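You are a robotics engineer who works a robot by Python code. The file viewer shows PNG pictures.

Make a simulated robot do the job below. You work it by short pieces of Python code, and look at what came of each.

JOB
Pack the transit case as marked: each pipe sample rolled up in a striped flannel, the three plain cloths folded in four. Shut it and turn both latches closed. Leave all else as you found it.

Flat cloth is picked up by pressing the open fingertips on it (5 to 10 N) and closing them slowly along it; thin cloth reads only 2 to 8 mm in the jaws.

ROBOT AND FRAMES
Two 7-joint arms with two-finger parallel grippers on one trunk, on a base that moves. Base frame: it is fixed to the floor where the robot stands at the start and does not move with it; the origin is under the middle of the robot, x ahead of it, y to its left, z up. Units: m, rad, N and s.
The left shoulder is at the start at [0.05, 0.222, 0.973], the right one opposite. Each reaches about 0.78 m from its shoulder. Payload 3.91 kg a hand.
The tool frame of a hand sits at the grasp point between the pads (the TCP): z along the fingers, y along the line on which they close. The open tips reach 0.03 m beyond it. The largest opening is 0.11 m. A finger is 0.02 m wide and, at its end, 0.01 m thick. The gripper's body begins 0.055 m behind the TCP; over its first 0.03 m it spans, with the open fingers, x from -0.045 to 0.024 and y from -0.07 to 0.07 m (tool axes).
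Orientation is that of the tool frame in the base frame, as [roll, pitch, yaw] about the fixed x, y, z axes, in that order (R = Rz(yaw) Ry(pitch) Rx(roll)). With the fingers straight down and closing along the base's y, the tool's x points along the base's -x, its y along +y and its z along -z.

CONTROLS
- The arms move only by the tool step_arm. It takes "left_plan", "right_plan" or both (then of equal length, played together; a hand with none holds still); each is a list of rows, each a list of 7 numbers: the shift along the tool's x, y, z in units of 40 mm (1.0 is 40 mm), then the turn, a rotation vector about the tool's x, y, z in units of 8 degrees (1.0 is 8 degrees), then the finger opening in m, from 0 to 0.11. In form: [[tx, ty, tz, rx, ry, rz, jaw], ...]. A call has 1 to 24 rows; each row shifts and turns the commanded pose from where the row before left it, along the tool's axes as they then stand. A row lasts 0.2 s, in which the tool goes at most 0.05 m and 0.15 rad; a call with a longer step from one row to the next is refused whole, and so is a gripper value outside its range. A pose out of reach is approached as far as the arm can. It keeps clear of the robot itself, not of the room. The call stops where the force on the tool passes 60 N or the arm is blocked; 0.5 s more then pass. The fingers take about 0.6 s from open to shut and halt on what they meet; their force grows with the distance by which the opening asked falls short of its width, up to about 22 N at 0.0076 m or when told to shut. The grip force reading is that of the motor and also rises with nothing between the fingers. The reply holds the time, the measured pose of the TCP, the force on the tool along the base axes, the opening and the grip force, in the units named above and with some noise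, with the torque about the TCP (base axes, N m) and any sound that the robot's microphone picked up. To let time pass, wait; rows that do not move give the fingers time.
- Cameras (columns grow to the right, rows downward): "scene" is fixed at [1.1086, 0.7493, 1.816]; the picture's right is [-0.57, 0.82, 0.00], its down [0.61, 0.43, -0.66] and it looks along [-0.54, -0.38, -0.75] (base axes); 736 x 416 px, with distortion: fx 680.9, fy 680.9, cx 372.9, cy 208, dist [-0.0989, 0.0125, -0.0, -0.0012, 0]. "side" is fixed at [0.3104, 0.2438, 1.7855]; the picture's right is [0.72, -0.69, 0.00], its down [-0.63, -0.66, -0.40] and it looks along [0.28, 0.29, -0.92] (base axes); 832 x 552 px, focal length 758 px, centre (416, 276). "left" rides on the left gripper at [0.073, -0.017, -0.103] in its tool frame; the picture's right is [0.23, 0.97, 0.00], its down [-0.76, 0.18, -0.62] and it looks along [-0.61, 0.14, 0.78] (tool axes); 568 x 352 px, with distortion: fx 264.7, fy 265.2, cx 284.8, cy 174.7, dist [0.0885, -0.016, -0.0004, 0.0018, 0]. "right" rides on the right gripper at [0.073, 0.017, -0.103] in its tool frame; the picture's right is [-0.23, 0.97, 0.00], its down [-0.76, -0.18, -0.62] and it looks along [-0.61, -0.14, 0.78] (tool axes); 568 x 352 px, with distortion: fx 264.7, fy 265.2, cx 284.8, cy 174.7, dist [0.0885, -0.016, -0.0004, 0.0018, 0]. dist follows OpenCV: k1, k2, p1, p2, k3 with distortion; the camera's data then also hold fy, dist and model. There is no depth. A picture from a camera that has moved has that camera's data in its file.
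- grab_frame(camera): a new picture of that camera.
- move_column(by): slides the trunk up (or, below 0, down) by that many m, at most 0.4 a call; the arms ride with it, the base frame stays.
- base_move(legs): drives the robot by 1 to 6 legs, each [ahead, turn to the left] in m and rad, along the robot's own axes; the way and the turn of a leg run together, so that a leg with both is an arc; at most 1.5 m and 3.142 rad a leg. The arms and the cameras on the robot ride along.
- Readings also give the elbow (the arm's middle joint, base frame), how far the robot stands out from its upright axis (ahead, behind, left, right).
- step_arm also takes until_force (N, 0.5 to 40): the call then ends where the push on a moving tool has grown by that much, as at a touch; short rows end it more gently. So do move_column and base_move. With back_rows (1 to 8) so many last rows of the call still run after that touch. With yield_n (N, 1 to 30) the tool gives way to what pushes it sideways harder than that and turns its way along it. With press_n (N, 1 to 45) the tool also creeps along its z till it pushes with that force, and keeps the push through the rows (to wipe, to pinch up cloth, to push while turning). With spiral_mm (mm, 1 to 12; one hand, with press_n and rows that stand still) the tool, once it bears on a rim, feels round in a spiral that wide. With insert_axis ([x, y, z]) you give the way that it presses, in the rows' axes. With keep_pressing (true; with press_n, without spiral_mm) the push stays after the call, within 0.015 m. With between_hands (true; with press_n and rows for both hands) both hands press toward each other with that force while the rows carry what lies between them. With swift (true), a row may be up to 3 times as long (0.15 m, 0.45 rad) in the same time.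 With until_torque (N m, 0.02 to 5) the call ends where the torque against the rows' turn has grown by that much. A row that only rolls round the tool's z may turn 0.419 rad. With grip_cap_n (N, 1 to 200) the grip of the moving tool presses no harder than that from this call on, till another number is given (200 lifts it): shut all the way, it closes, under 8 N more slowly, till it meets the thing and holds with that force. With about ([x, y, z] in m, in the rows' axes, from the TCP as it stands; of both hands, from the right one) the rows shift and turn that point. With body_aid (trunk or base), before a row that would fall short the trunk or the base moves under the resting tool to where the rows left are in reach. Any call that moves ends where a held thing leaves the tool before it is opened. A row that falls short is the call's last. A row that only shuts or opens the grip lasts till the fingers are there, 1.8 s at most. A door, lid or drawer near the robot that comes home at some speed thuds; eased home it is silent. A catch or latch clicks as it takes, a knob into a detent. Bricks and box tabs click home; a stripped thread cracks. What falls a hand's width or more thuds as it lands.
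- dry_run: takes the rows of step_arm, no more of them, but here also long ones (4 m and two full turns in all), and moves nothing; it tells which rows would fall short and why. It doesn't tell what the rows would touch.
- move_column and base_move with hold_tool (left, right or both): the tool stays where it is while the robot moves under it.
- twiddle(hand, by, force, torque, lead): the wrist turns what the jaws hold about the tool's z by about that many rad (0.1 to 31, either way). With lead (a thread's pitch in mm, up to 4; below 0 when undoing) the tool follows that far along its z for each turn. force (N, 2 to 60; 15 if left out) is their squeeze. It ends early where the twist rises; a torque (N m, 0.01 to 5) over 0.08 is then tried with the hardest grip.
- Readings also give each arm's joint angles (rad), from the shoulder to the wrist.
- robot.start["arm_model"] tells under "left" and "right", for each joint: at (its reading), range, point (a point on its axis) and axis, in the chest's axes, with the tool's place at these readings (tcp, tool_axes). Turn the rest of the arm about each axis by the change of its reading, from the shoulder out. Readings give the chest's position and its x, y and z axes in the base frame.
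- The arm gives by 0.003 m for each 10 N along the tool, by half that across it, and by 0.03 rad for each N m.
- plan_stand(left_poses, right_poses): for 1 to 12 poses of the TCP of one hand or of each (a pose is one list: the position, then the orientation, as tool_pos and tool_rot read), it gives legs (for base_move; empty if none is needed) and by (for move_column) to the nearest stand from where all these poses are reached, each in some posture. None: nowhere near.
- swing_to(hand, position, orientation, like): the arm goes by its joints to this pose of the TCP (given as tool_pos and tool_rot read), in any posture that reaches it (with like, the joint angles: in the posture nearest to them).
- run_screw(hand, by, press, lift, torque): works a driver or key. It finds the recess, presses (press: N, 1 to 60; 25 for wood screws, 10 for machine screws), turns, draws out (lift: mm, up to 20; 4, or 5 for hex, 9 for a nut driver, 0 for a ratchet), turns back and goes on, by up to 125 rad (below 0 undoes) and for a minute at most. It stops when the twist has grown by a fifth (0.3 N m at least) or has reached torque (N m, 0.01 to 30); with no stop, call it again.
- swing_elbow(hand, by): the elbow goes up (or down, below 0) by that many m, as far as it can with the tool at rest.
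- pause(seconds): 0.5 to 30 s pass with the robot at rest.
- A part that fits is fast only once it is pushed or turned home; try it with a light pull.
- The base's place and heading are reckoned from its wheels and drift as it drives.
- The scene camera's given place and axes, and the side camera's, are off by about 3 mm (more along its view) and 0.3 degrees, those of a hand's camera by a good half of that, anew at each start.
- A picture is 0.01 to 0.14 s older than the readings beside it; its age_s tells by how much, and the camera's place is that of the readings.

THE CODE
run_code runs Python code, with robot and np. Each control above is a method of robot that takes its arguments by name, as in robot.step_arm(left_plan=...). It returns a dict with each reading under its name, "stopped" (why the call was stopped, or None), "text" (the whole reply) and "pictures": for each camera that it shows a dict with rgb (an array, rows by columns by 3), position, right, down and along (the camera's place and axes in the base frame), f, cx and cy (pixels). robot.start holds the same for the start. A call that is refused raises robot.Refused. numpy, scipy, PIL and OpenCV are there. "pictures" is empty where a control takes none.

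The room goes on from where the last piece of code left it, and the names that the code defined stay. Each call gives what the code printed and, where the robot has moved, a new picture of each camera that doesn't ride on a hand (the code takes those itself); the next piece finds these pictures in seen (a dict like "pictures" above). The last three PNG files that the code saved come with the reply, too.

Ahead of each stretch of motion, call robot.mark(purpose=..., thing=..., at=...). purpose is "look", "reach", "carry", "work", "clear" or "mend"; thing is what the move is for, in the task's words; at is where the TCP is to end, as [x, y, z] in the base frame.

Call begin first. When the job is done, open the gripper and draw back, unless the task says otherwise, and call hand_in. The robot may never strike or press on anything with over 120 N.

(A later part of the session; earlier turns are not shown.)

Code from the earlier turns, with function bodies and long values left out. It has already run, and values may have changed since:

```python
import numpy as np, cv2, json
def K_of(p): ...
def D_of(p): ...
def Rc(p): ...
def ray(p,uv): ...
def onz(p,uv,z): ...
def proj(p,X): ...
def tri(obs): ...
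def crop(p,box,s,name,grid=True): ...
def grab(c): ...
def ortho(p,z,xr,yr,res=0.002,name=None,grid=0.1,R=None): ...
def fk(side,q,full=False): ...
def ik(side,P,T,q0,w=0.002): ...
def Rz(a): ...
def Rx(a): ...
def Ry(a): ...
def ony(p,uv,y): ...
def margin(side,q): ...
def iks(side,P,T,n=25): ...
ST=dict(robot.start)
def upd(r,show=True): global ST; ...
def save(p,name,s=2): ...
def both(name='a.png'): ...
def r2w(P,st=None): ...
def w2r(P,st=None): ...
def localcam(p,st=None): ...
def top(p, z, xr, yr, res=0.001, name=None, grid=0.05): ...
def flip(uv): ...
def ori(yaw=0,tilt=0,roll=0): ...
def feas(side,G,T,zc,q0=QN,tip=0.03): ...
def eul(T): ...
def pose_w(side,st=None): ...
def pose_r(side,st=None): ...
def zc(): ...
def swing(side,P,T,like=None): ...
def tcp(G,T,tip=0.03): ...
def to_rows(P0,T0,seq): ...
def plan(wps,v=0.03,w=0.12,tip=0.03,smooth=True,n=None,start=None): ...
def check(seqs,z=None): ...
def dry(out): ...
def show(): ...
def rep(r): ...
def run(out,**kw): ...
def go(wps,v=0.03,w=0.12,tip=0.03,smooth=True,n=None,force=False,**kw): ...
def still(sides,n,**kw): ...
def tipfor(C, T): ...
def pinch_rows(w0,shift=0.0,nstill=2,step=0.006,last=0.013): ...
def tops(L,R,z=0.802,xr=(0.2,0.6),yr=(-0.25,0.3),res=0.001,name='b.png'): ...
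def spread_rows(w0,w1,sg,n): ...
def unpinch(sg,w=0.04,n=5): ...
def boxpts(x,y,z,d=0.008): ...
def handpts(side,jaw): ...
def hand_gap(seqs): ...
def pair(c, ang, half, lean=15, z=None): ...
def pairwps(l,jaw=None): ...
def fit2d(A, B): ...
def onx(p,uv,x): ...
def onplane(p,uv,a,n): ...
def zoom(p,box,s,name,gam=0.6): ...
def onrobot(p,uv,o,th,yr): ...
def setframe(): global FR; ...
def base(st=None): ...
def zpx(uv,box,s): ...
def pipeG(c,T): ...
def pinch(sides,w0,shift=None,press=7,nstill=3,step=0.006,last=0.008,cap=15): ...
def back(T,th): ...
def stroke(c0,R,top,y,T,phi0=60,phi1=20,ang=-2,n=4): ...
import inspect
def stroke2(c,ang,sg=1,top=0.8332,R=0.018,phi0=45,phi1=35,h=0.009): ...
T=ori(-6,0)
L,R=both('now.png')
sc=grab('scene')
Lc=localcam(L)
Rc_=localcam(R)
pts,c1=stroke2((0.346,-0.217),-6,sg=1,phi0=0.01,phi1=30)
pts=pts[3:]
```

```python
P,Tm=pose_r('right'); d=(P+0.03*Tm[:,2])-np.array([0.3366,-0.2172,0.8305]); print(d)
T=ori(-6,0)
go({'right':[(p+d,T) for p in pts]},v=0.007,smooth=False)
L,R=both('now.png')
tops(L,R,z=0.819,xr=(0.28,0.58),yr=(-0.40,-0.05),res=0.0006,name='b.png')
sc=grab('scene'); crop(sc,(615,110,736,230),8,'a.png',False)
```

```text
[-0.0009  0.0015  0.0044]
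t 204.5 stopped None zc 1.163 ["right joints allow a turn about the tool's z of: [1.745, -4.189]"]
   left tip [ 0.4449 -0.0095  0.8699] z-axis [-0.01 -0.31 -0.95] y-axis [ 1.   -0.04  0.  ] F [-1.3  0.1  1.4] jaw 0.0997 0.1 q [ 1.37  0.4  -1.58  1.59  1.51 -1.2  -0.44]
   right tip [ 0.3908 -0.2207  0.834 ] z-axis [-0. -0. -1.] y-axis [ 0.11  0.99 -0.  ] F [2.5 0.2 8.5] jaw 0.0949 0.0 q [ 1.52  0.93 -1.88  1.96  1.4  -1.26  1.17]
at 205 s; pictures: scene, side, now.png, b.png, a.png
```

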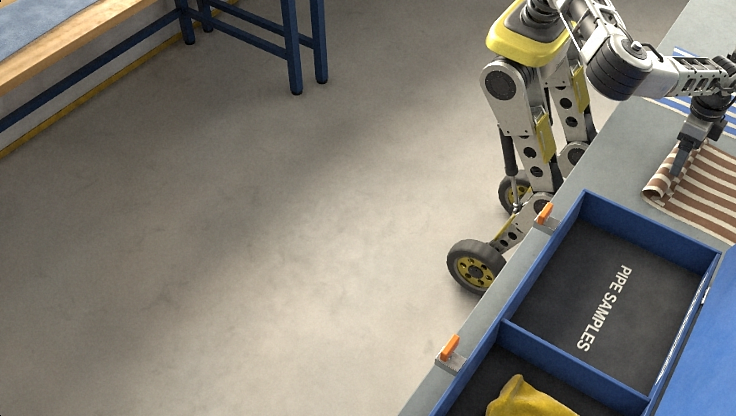

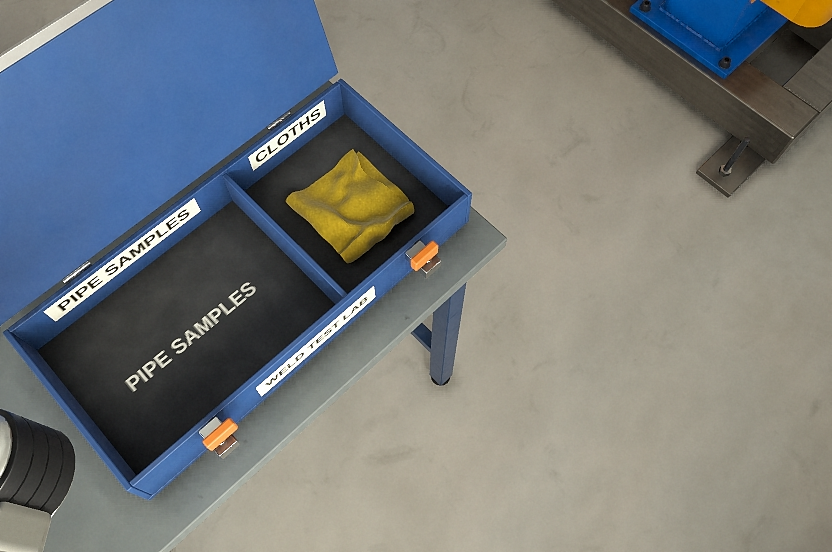

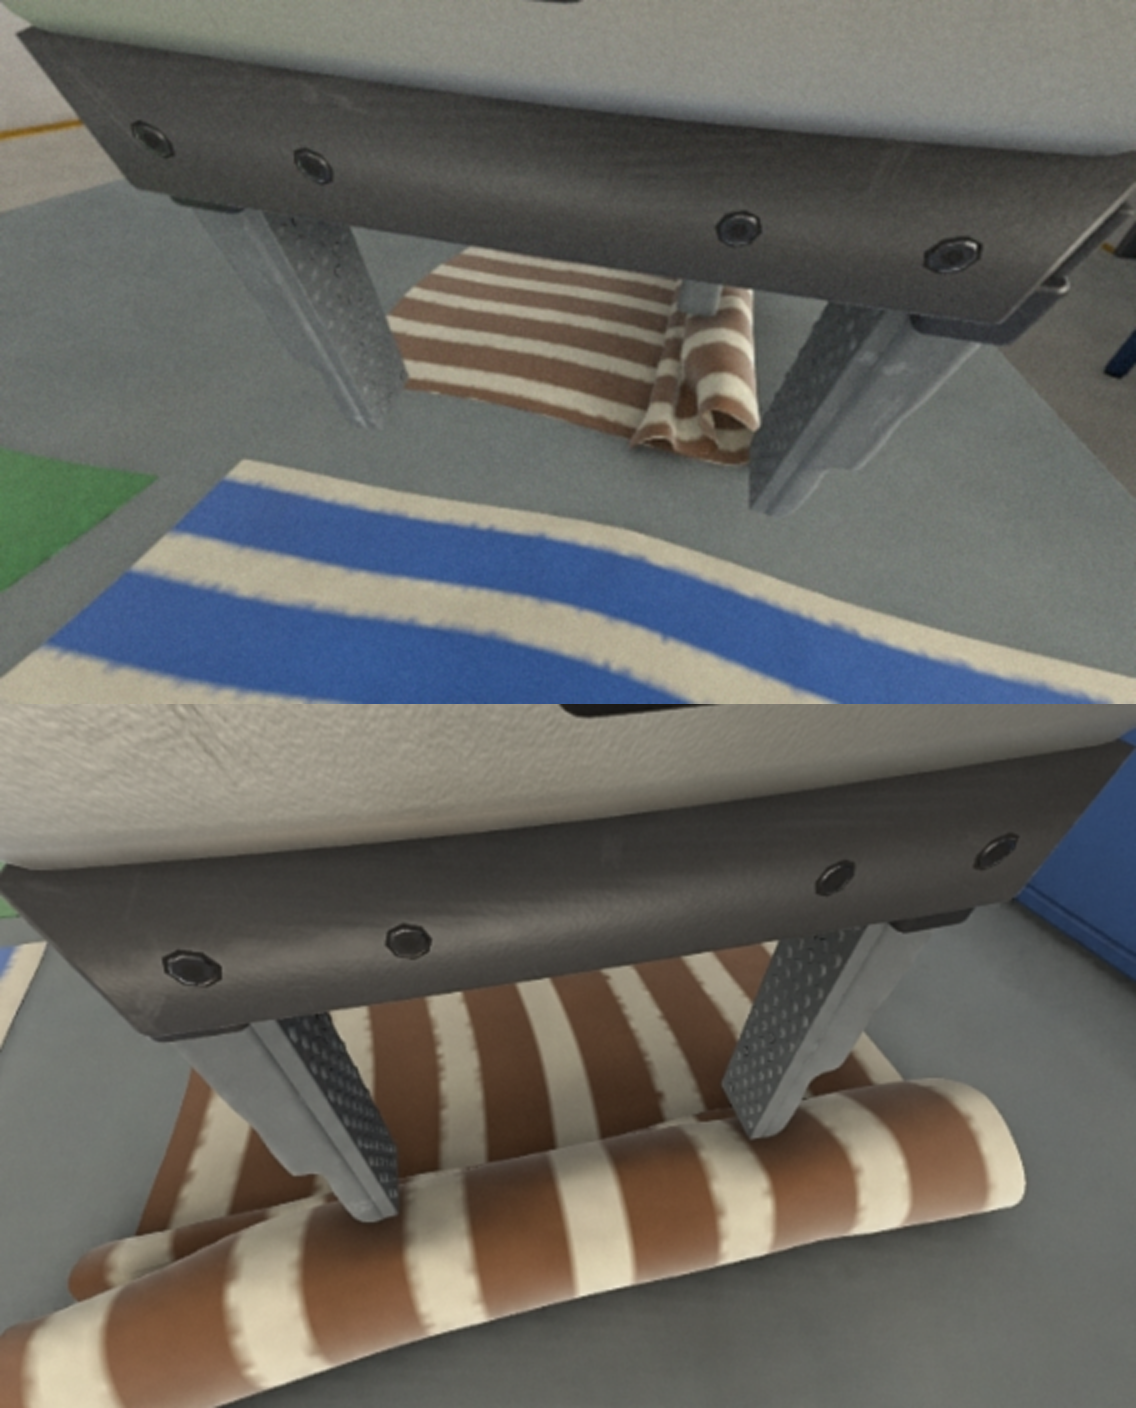

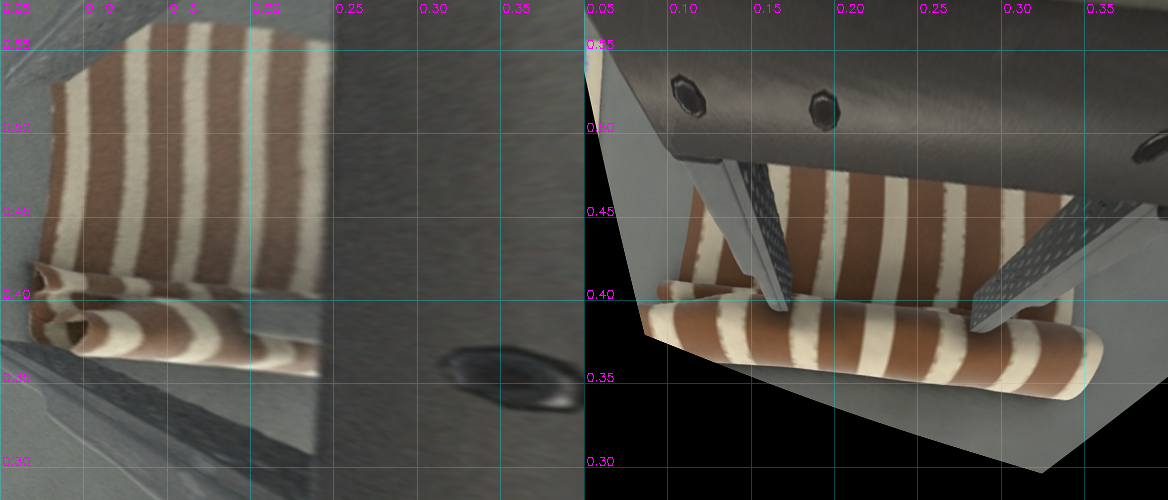

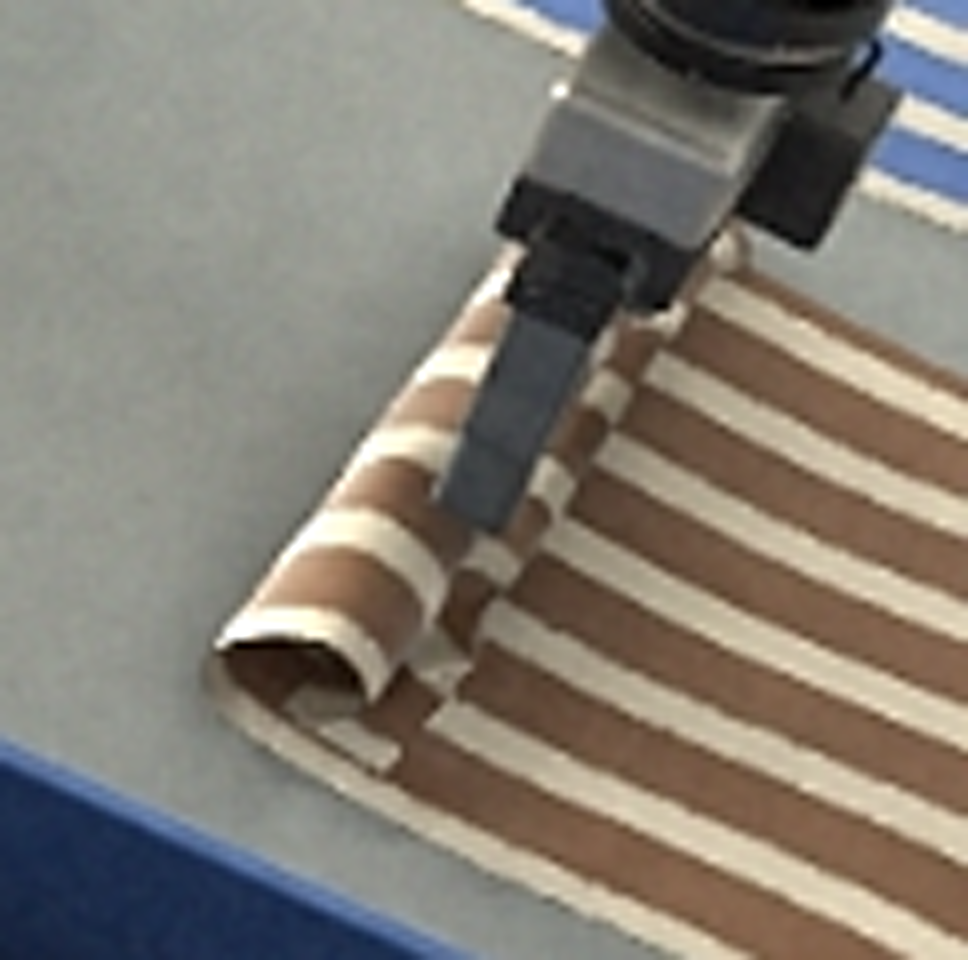

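```python
def rollstroke(c,ang,top=0.8335,phi0=45,phi1=30,R=0.018,side='right',sg=1):
    T=ori(ang,0)
    pts,c1=stroke2(c,ang,sg=sg,top=top,R=R,phi0=phi0,phi1=phi1)
    e=sg*np.array([np.cos(np.radians(ang)),np.sin(np.radians(ang)),0])
    P,Tm=pose_r(side); G=P+0.03*Tm[:,2]; zz=top+0.013
    robot.mark(purpose='work',thing=THING,at=r2w(pts[-1]+[0,0,0.03]).tolist())
    go({side:[(np.r_[G[:2],zz],T),(np.r_[(pts[0]+e*0.002)[:2],zz],T),(pts[0]-e*0.004+[0,0,0.002],T)]},v=0.02)
    go({side:[(p,T) for p in pts]},v=0.008,smooth=False)
    print('expected',c1)
    return c1
THING='roll the pipe sample up in the brown striped flannel'
c1=rollstroke((0.375,-0.221),-5,top=0.8335)
L,R=both('now.png')
tops(L,R,z=0.819,xr=(0.30,0.60),yr=(-0.40,-0.05),res=0.0006,name='b.png')
sc=grab('scene'); crop(sc,(615,110,736,240),8,'a.png',False)
```

```text
t 205.7 stopped None zc 1.163 ["right joints allow a turn about the tool's z of: [1.745, -4.189]"]
   left tip [ 0.4452 -0.0096  0.8699] z-axis [-0.01 -0.31 -0.95] y-axis [ 1.   -0.04  0.  ] F [-0.2 -0.8  1.1] jaw 0.0997 0.0 q [ 1.37  0.4  -1.58  1.59  1.51 -1.2  -0.44]
   right tip [ 0.3485 -0.219   0.8261] z-axis [-0.01 -0.   -1.  ] y-axis [ 0.09  1.   -0.  ] F [ 4.9 -2.  -2.3] jaw 0.0949 0.1 q [ 1.48  1.   -1.9   2.12  1.31 -1.26  1.26]
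t 208.4 stopped None zc 1.163 ["right joints allow a turn about the tool's z of: [1.92, -4.014]"]
   left tip [ 0.4447 -0.0094  0.8701] z-axis [-0.01 -0.31 -0.95] y-axis [ 1.   -0.04  0.  ] F [-0.3 -0.5  1.2] jaw 0.0997 0.2 q [ 1.37  0.4  -1.58  1.59  1.52 -1.2  -0.44]
   right tip [ 0.4362 -0.2259  0.8366] z-axis [ 0.01  0.   -1.  ] y-axis [0.08 1.   0.  ] F [ 1.3 -1.3 10.2] jaw 0.0949 0.1 q [ 1.52  0.86 -1.85  1.78  1.46 -1.26  1.02]
expected [ 0.4164 -0.2246]
at 208 s; pictures: scene, side, now.png, b.png, a.png
```

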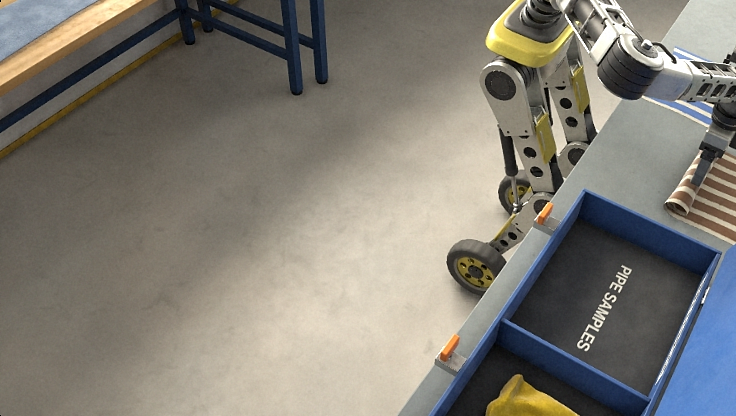

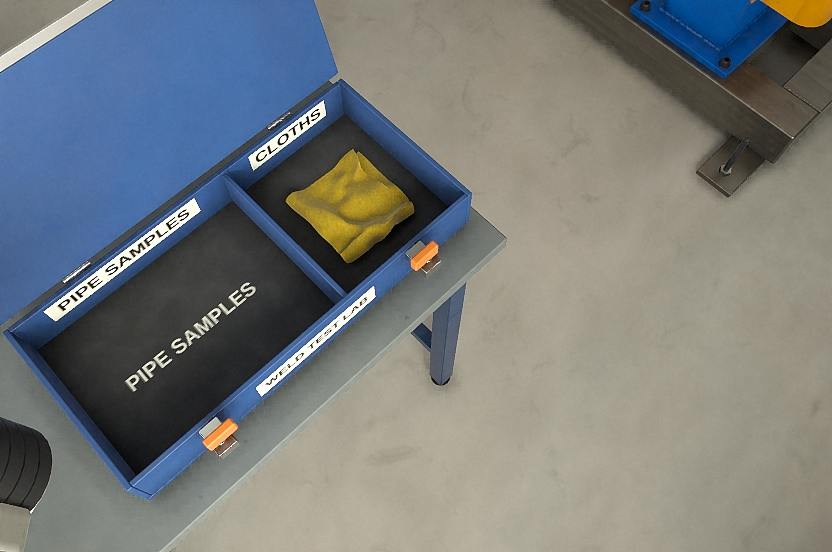

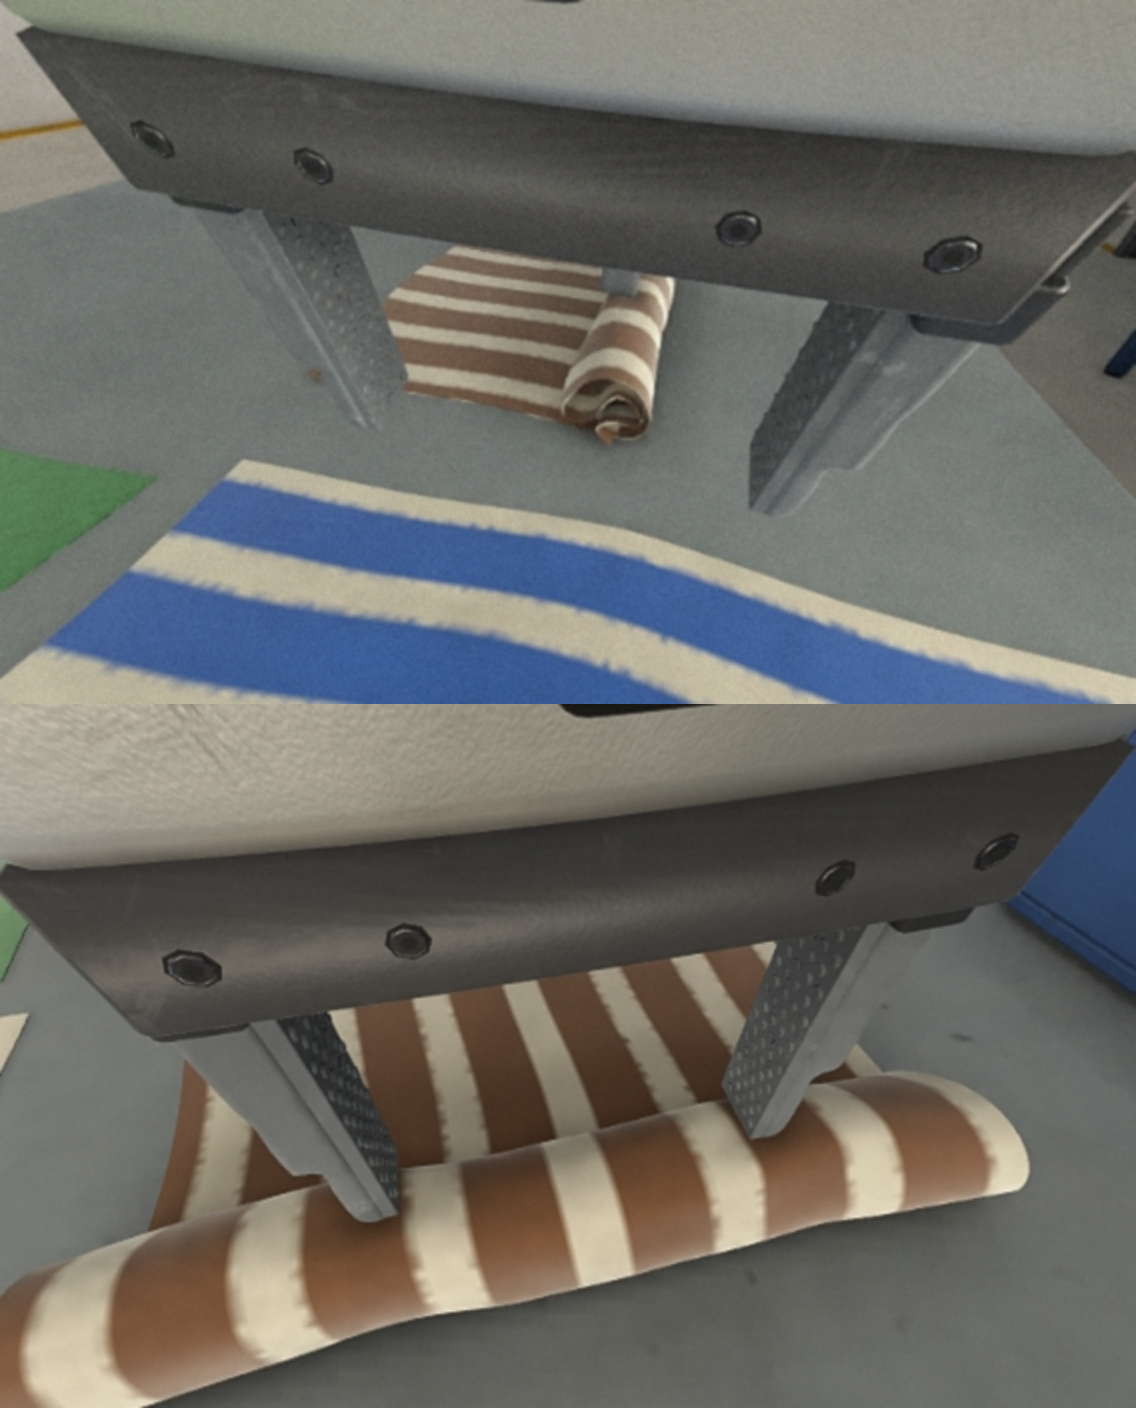

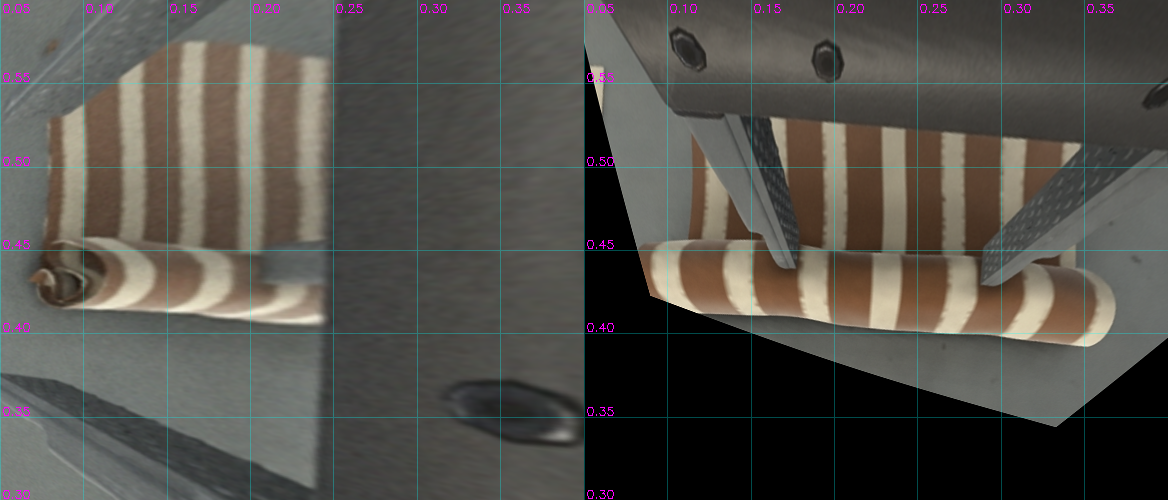

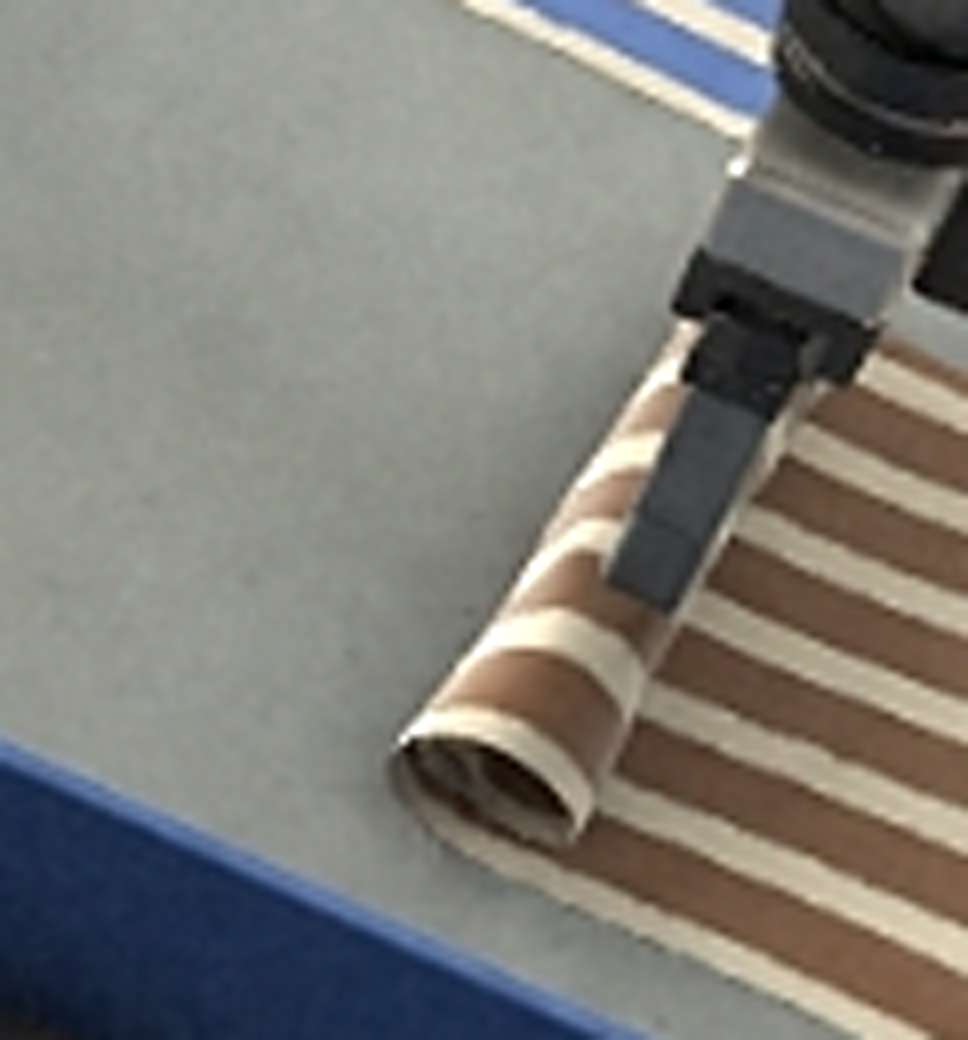

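```python
def rollstroke(c,ang,top=0.8335,phi0=45,phi1=30,R=0.018,side='right',sg=1,cmd=None):
    global CMD
    T=ori(ang,0)
    pts,c1=stroke2(c,ang,sg=sg,top=top,R=R,phi0=phi0,phi1=phi1)
    e=sg*np.array([np.cos(np.radians(ang)),np.sin(np.radians(ang)),0])
    P,Tm=pose_r(side); G=P+0.03*Tm[:,2]; zz=top+0.013
    d=np.array([0,0,G[2]-cmd]) if cmd else np.zeros(3)
    robot.mark(purpose='work',thing=THING,at=r2w(pts[-1]+[0,0,0.03]).tolist())
    go({side:[(np.r_[G[:2],zz]+d,T),(np.r_[(pts[0]+e*0.002)[:2],zz]+d,T),(pts[0]-e*0.005+[0,0,0.002]+d,T)]},v=0.02)
    go({side:[(p,T) for p in pts]},v=0.008,smooth=False)
    CMD=pts[-1][2]
    print('expected',c1)
    return c1
c1=rollstroke((0.425,-0.225),-3,top=0.8350,R=0.0195,cmd=0.8311)
L,R=both('now.png')
tops(L,R,z=0.819,xr=(0.35,0.65),yr=(-0.40,-0.05),res=0.0006,name='b.png')
```

```text
t 209.5 stopped None zc 1.164 ["right joints allow a turn about the tool's z of: [1.92, -4.014]"]
   left tip [ 0.4453 -0.0096  0.8697] z-axis [-0.01 -0.31 -0.95] y-axis [ 1.   -0.04  0.  ] F [ 1.2 -1.1  0.3] jaw 0.0997 0.2 q [ 1.37  0.4  -1.58  1.59  1.51 -1.2  -0.44]
   right tip [ 0.3955 -0.224   0.8318] z-axis [ 0.  0. -1.] y-axis [0.06 1.   0.  ] F [ 0.4 -1.5 -1. ] jaw 0.0949 0.0 q [ 1.52  0.93 -1.89  1.94  1.4  -1.25  1.11]
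t 212.3 stopped None zc 1.164 ["right joints allow a turn about the tool's z of: [2.094, -3.84]"]
   left tip [ 0.4448 -0.0094  0.8698] z-axis [-0.01 -0.31 -0.95] y-axis [ 1.   -0.04  0.  ] F [0.2 0.1 0.8] jaw 0.0997 0.0 q [ 1.37  0.4  -1.58  1.59  1.51 -1.2  -0.44]
   right tip [ 0.4884 -0.2279  0.8369] z-axis [ 0. -0. -1.] y-axis [ 0.05  1.   -0.  ] F [ 0.7 -1.3  6.8] jaw 0.0949 0.1 q [ 1.51  0.74 -1.83  1.52  1.53 -1.26  0.84]
expected [ 0.4685 -0.2273]
at 212 s; pictures: scene, side, now.png, b.png
```

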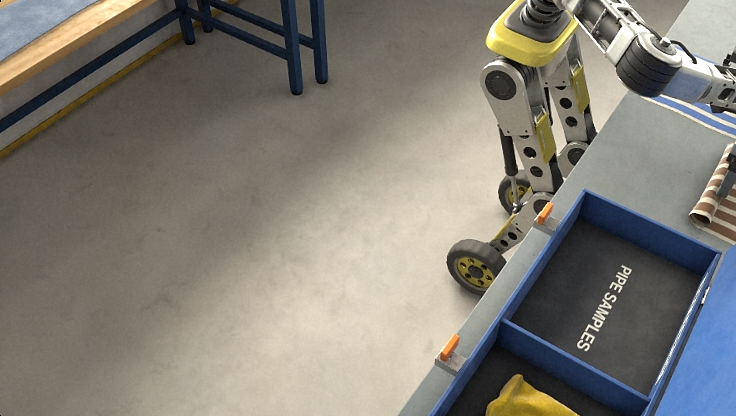

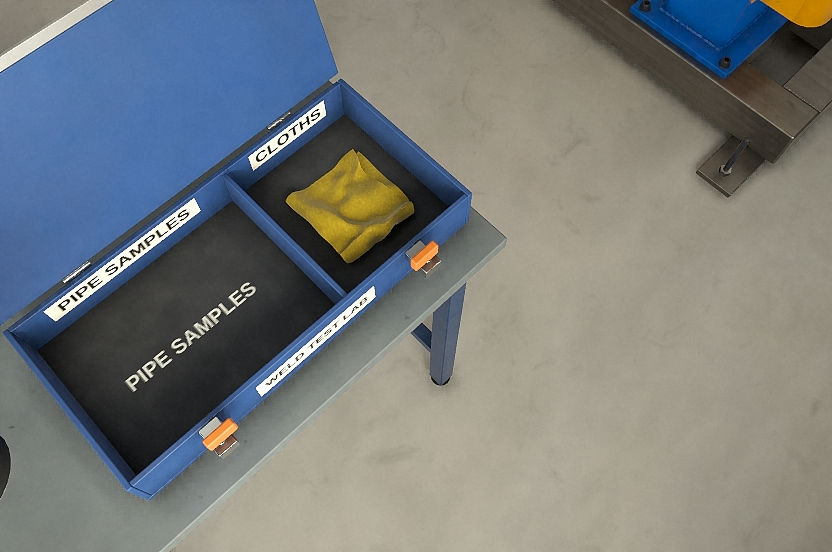

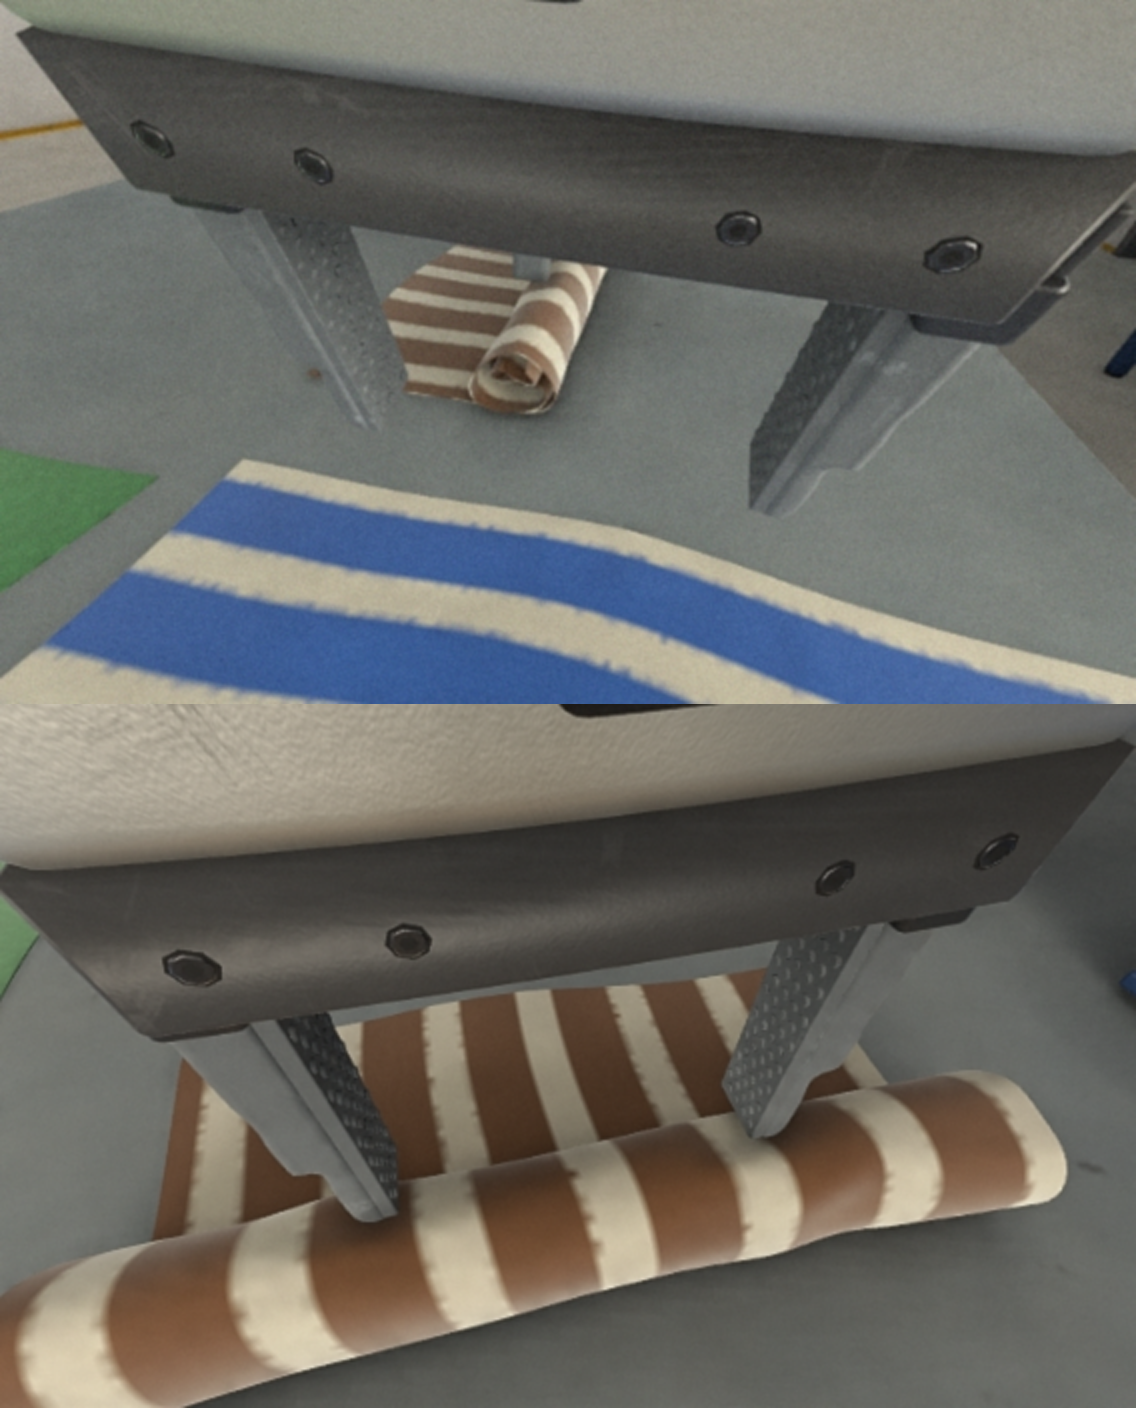

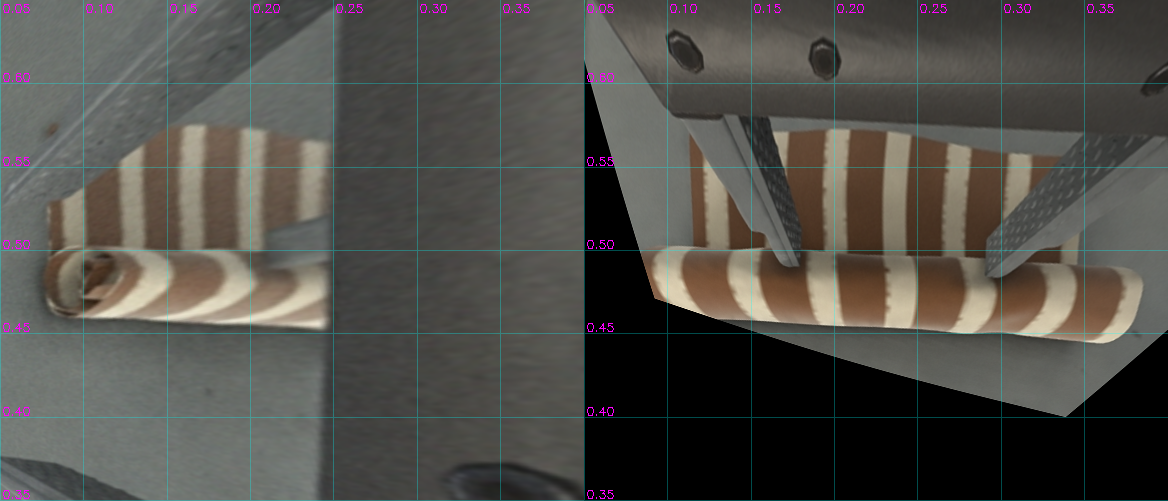

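```python
c1=rollstroke((0.473,-0.229),-2,top=0.8360,R=0.020,phi0=55,phi1=45,cmd=CMD)
L,R=both('now.png')
tops(L,R,z=0.819,xr=(0.40,0.70),yr=(-0.40,-0.05),res=0.0006,name='b.png')
```

```text
t 213.6 stopped None zc 1.164 ["right joints allow a turn about the tool's z of: [2.094, -3.84]"]
   left tip [ 0.4451 -0.0095  0.8699] z-axis [-0.01 -0.31 -0.95] y-axis [ 1.   -0.04  0.  ] F [ 0.3 -0.   1. ] jaw 0.0997 0.0 q [ 1.37  0.4  -1.58  1.59  1.51 -1.2  -0.44]
   right tip [ 0.4411 -0.228   0.8295] z-axis [-0.  0. -1.] y-axis [0.03 1.   0.  ] F [ 2.7 -1.7  0.5] jaw 0.0949 0.0 q [ 1.49  0.85 -1.84  1.74  1.46 -1.25  0.95]
t 216.8 stopped None zc 1.163 ["right joints allow a turn about the tool's z of: [2.269, -3.491]"]
   left tip [ 0.4448 -0.0095  0.8699] z-axis [-0.01 -0.31 -0.95] y-axis [ 1.   -0.04  0.  ] F [-1.1 -0.4  1.2] jaw 0.0997 0.0 q [ 1.37  0.4  -1.58  1.59  1.51 -1.2  -0.44]
   right tip [ 0.551  -0.2317  0.8337] z-axis [-0.    0.01 -1.  ] y-axis [0.03 1.   0.01] F [ 3.1 -2.6  7.8] jaw 0.0947 0.1 q [ 1.46  0.58 -1.77  1.15  1.6  -1.29  0.61]
expected [ 0.5259 -0.2308]
at 217 s; pictures: scene, side, now.png, b.png
```

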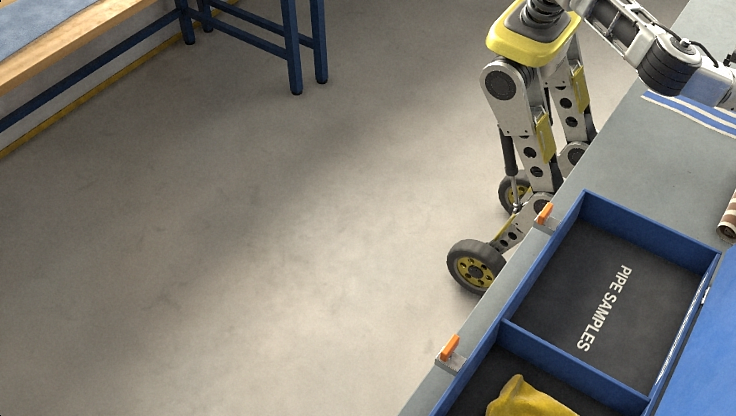

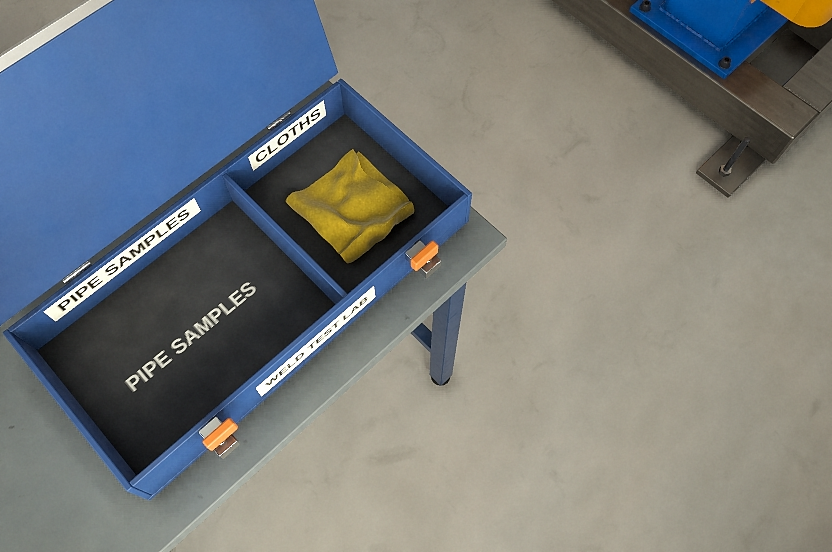

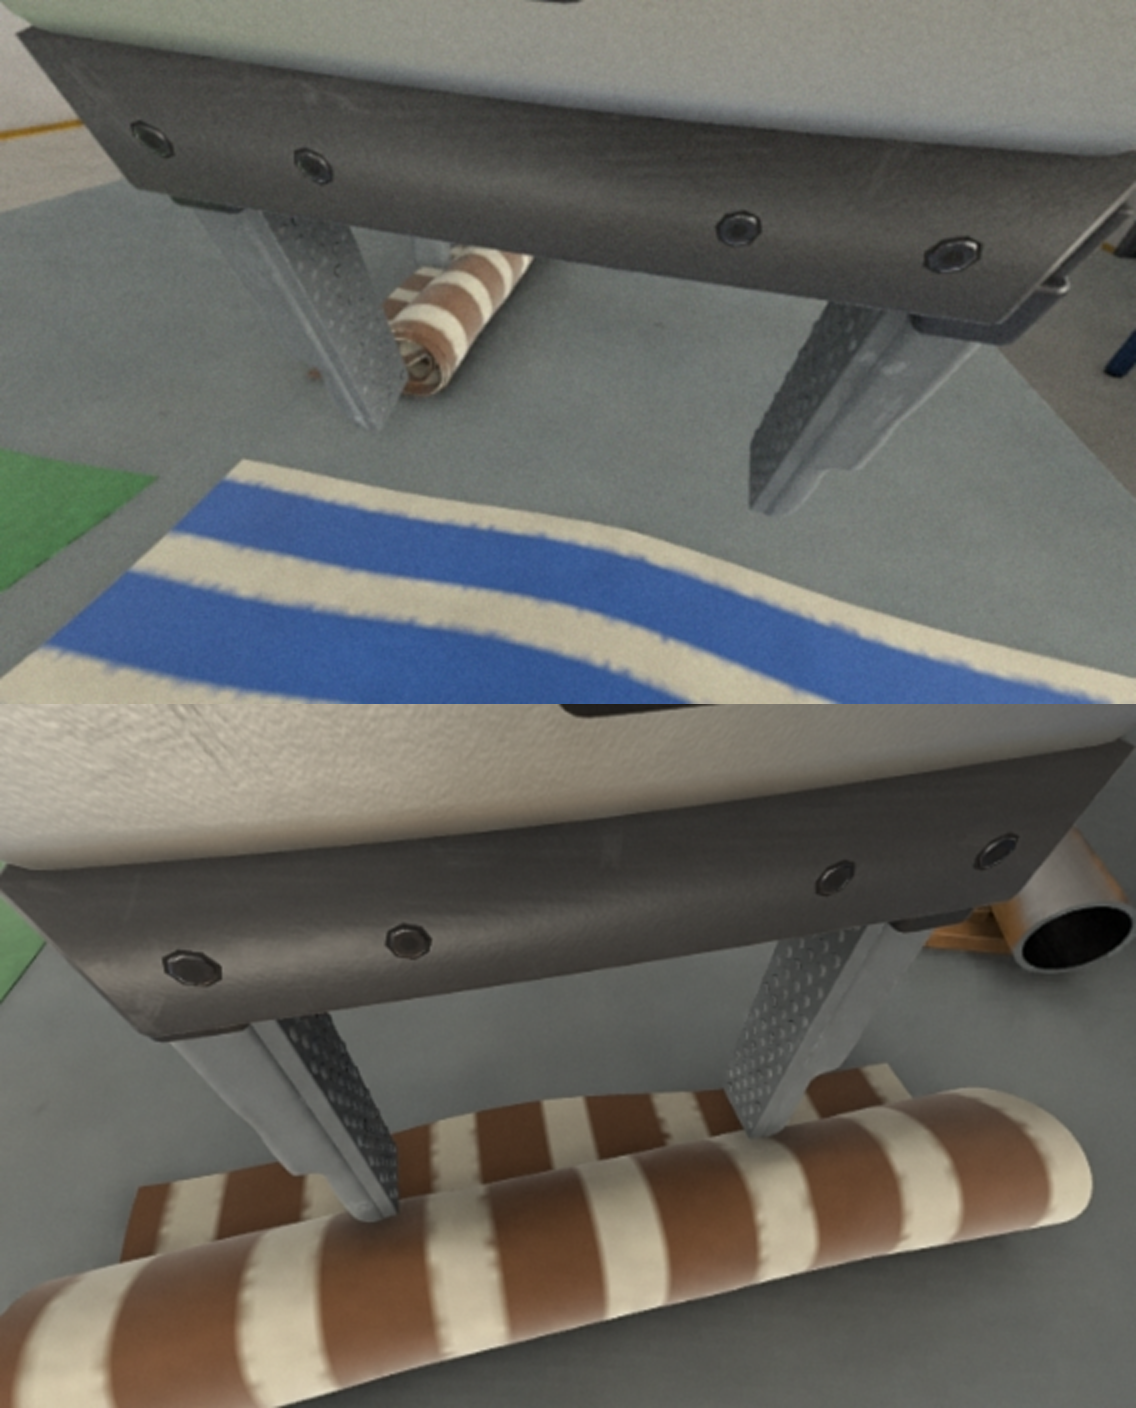

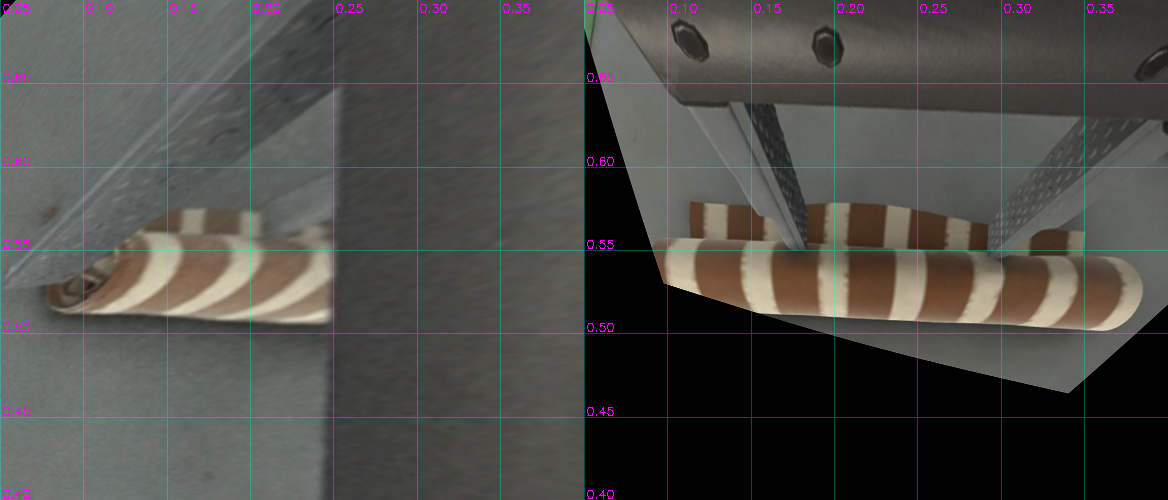

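```python
Rl=localcam(R); print(onz(Rl,flip((925,945)),0.803),onz(Rl,flip((1075,940)),0.825))
c1=rollstroke((0.530,-0.232),-2,top=0.8362,R=0.020,phi0=55,phi1=45,cmd=CMD)
L,R=both('now.png')
tops(L,R,z=0.819,xr=(0.45,0.75),yr=(-0.45,-0.05),res=0.0007,name='b.png')
```

```text
[ 0.6245 -0.4223  0.803 ] [ 0.5917 -0.4475  0.825 ]
t 218.3 stopped None zc 1.163 ["right joints allow a turn about the tool's z of: [2.094, -3.665]"]
   left tip [ 0.4446 -0.0093  0.8702] z-axis [-0.01 -0.31 -0.95] y-axis [ 1.   -0.04  0.  ] F [-0.6 -0.6  1.1] jaw 0.0997 0.2 q [ 1.37  0.4  -1.58  1.59  1.51 -1.2  -0.44]
   right tip [ 0.4999 -0.2305  0.8365] z-axis [ 0.01  0.   -1.  ] y-axis [0.04 1.   0.  ] F [ 4.8 -2.2 13.3] jaw 0.0947 0.0 q [ 1.5   0.72 -1.82  1.47  1.54 -1.27  0.79]
t 221.7 stopped None zc 1.163 ["right joints allow a turn about the tool's z of: [2.618, -3.316]"]
   left tip [ 0.4452 -0.0097  0.8698] z-axis [-0.01 -0.31 -0.95] y-axis [ 1.   -0.04  0.  ] F [ 0.4 -0.7 -0.2] jaw 0.0997 0.1 q [ 1.37  0.4  -1.58  1.59  1.51 -1.2  -0.44]
   right tip [ 0.6041 -0.2347  0.8223] z-axis [-0. -0. -1.] y-axis [ 0.04  1.   -0.  ] F [ 0.6 -2.5 -2. ] jaw 0.0949 0.1 q [ 1.41  0.34 -1.74  0.65  1.65 -1.32  0.35]
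expected [ 0.5829 -0.2338]
at 222 s; pictures: scene, side, now.png, b.png
```

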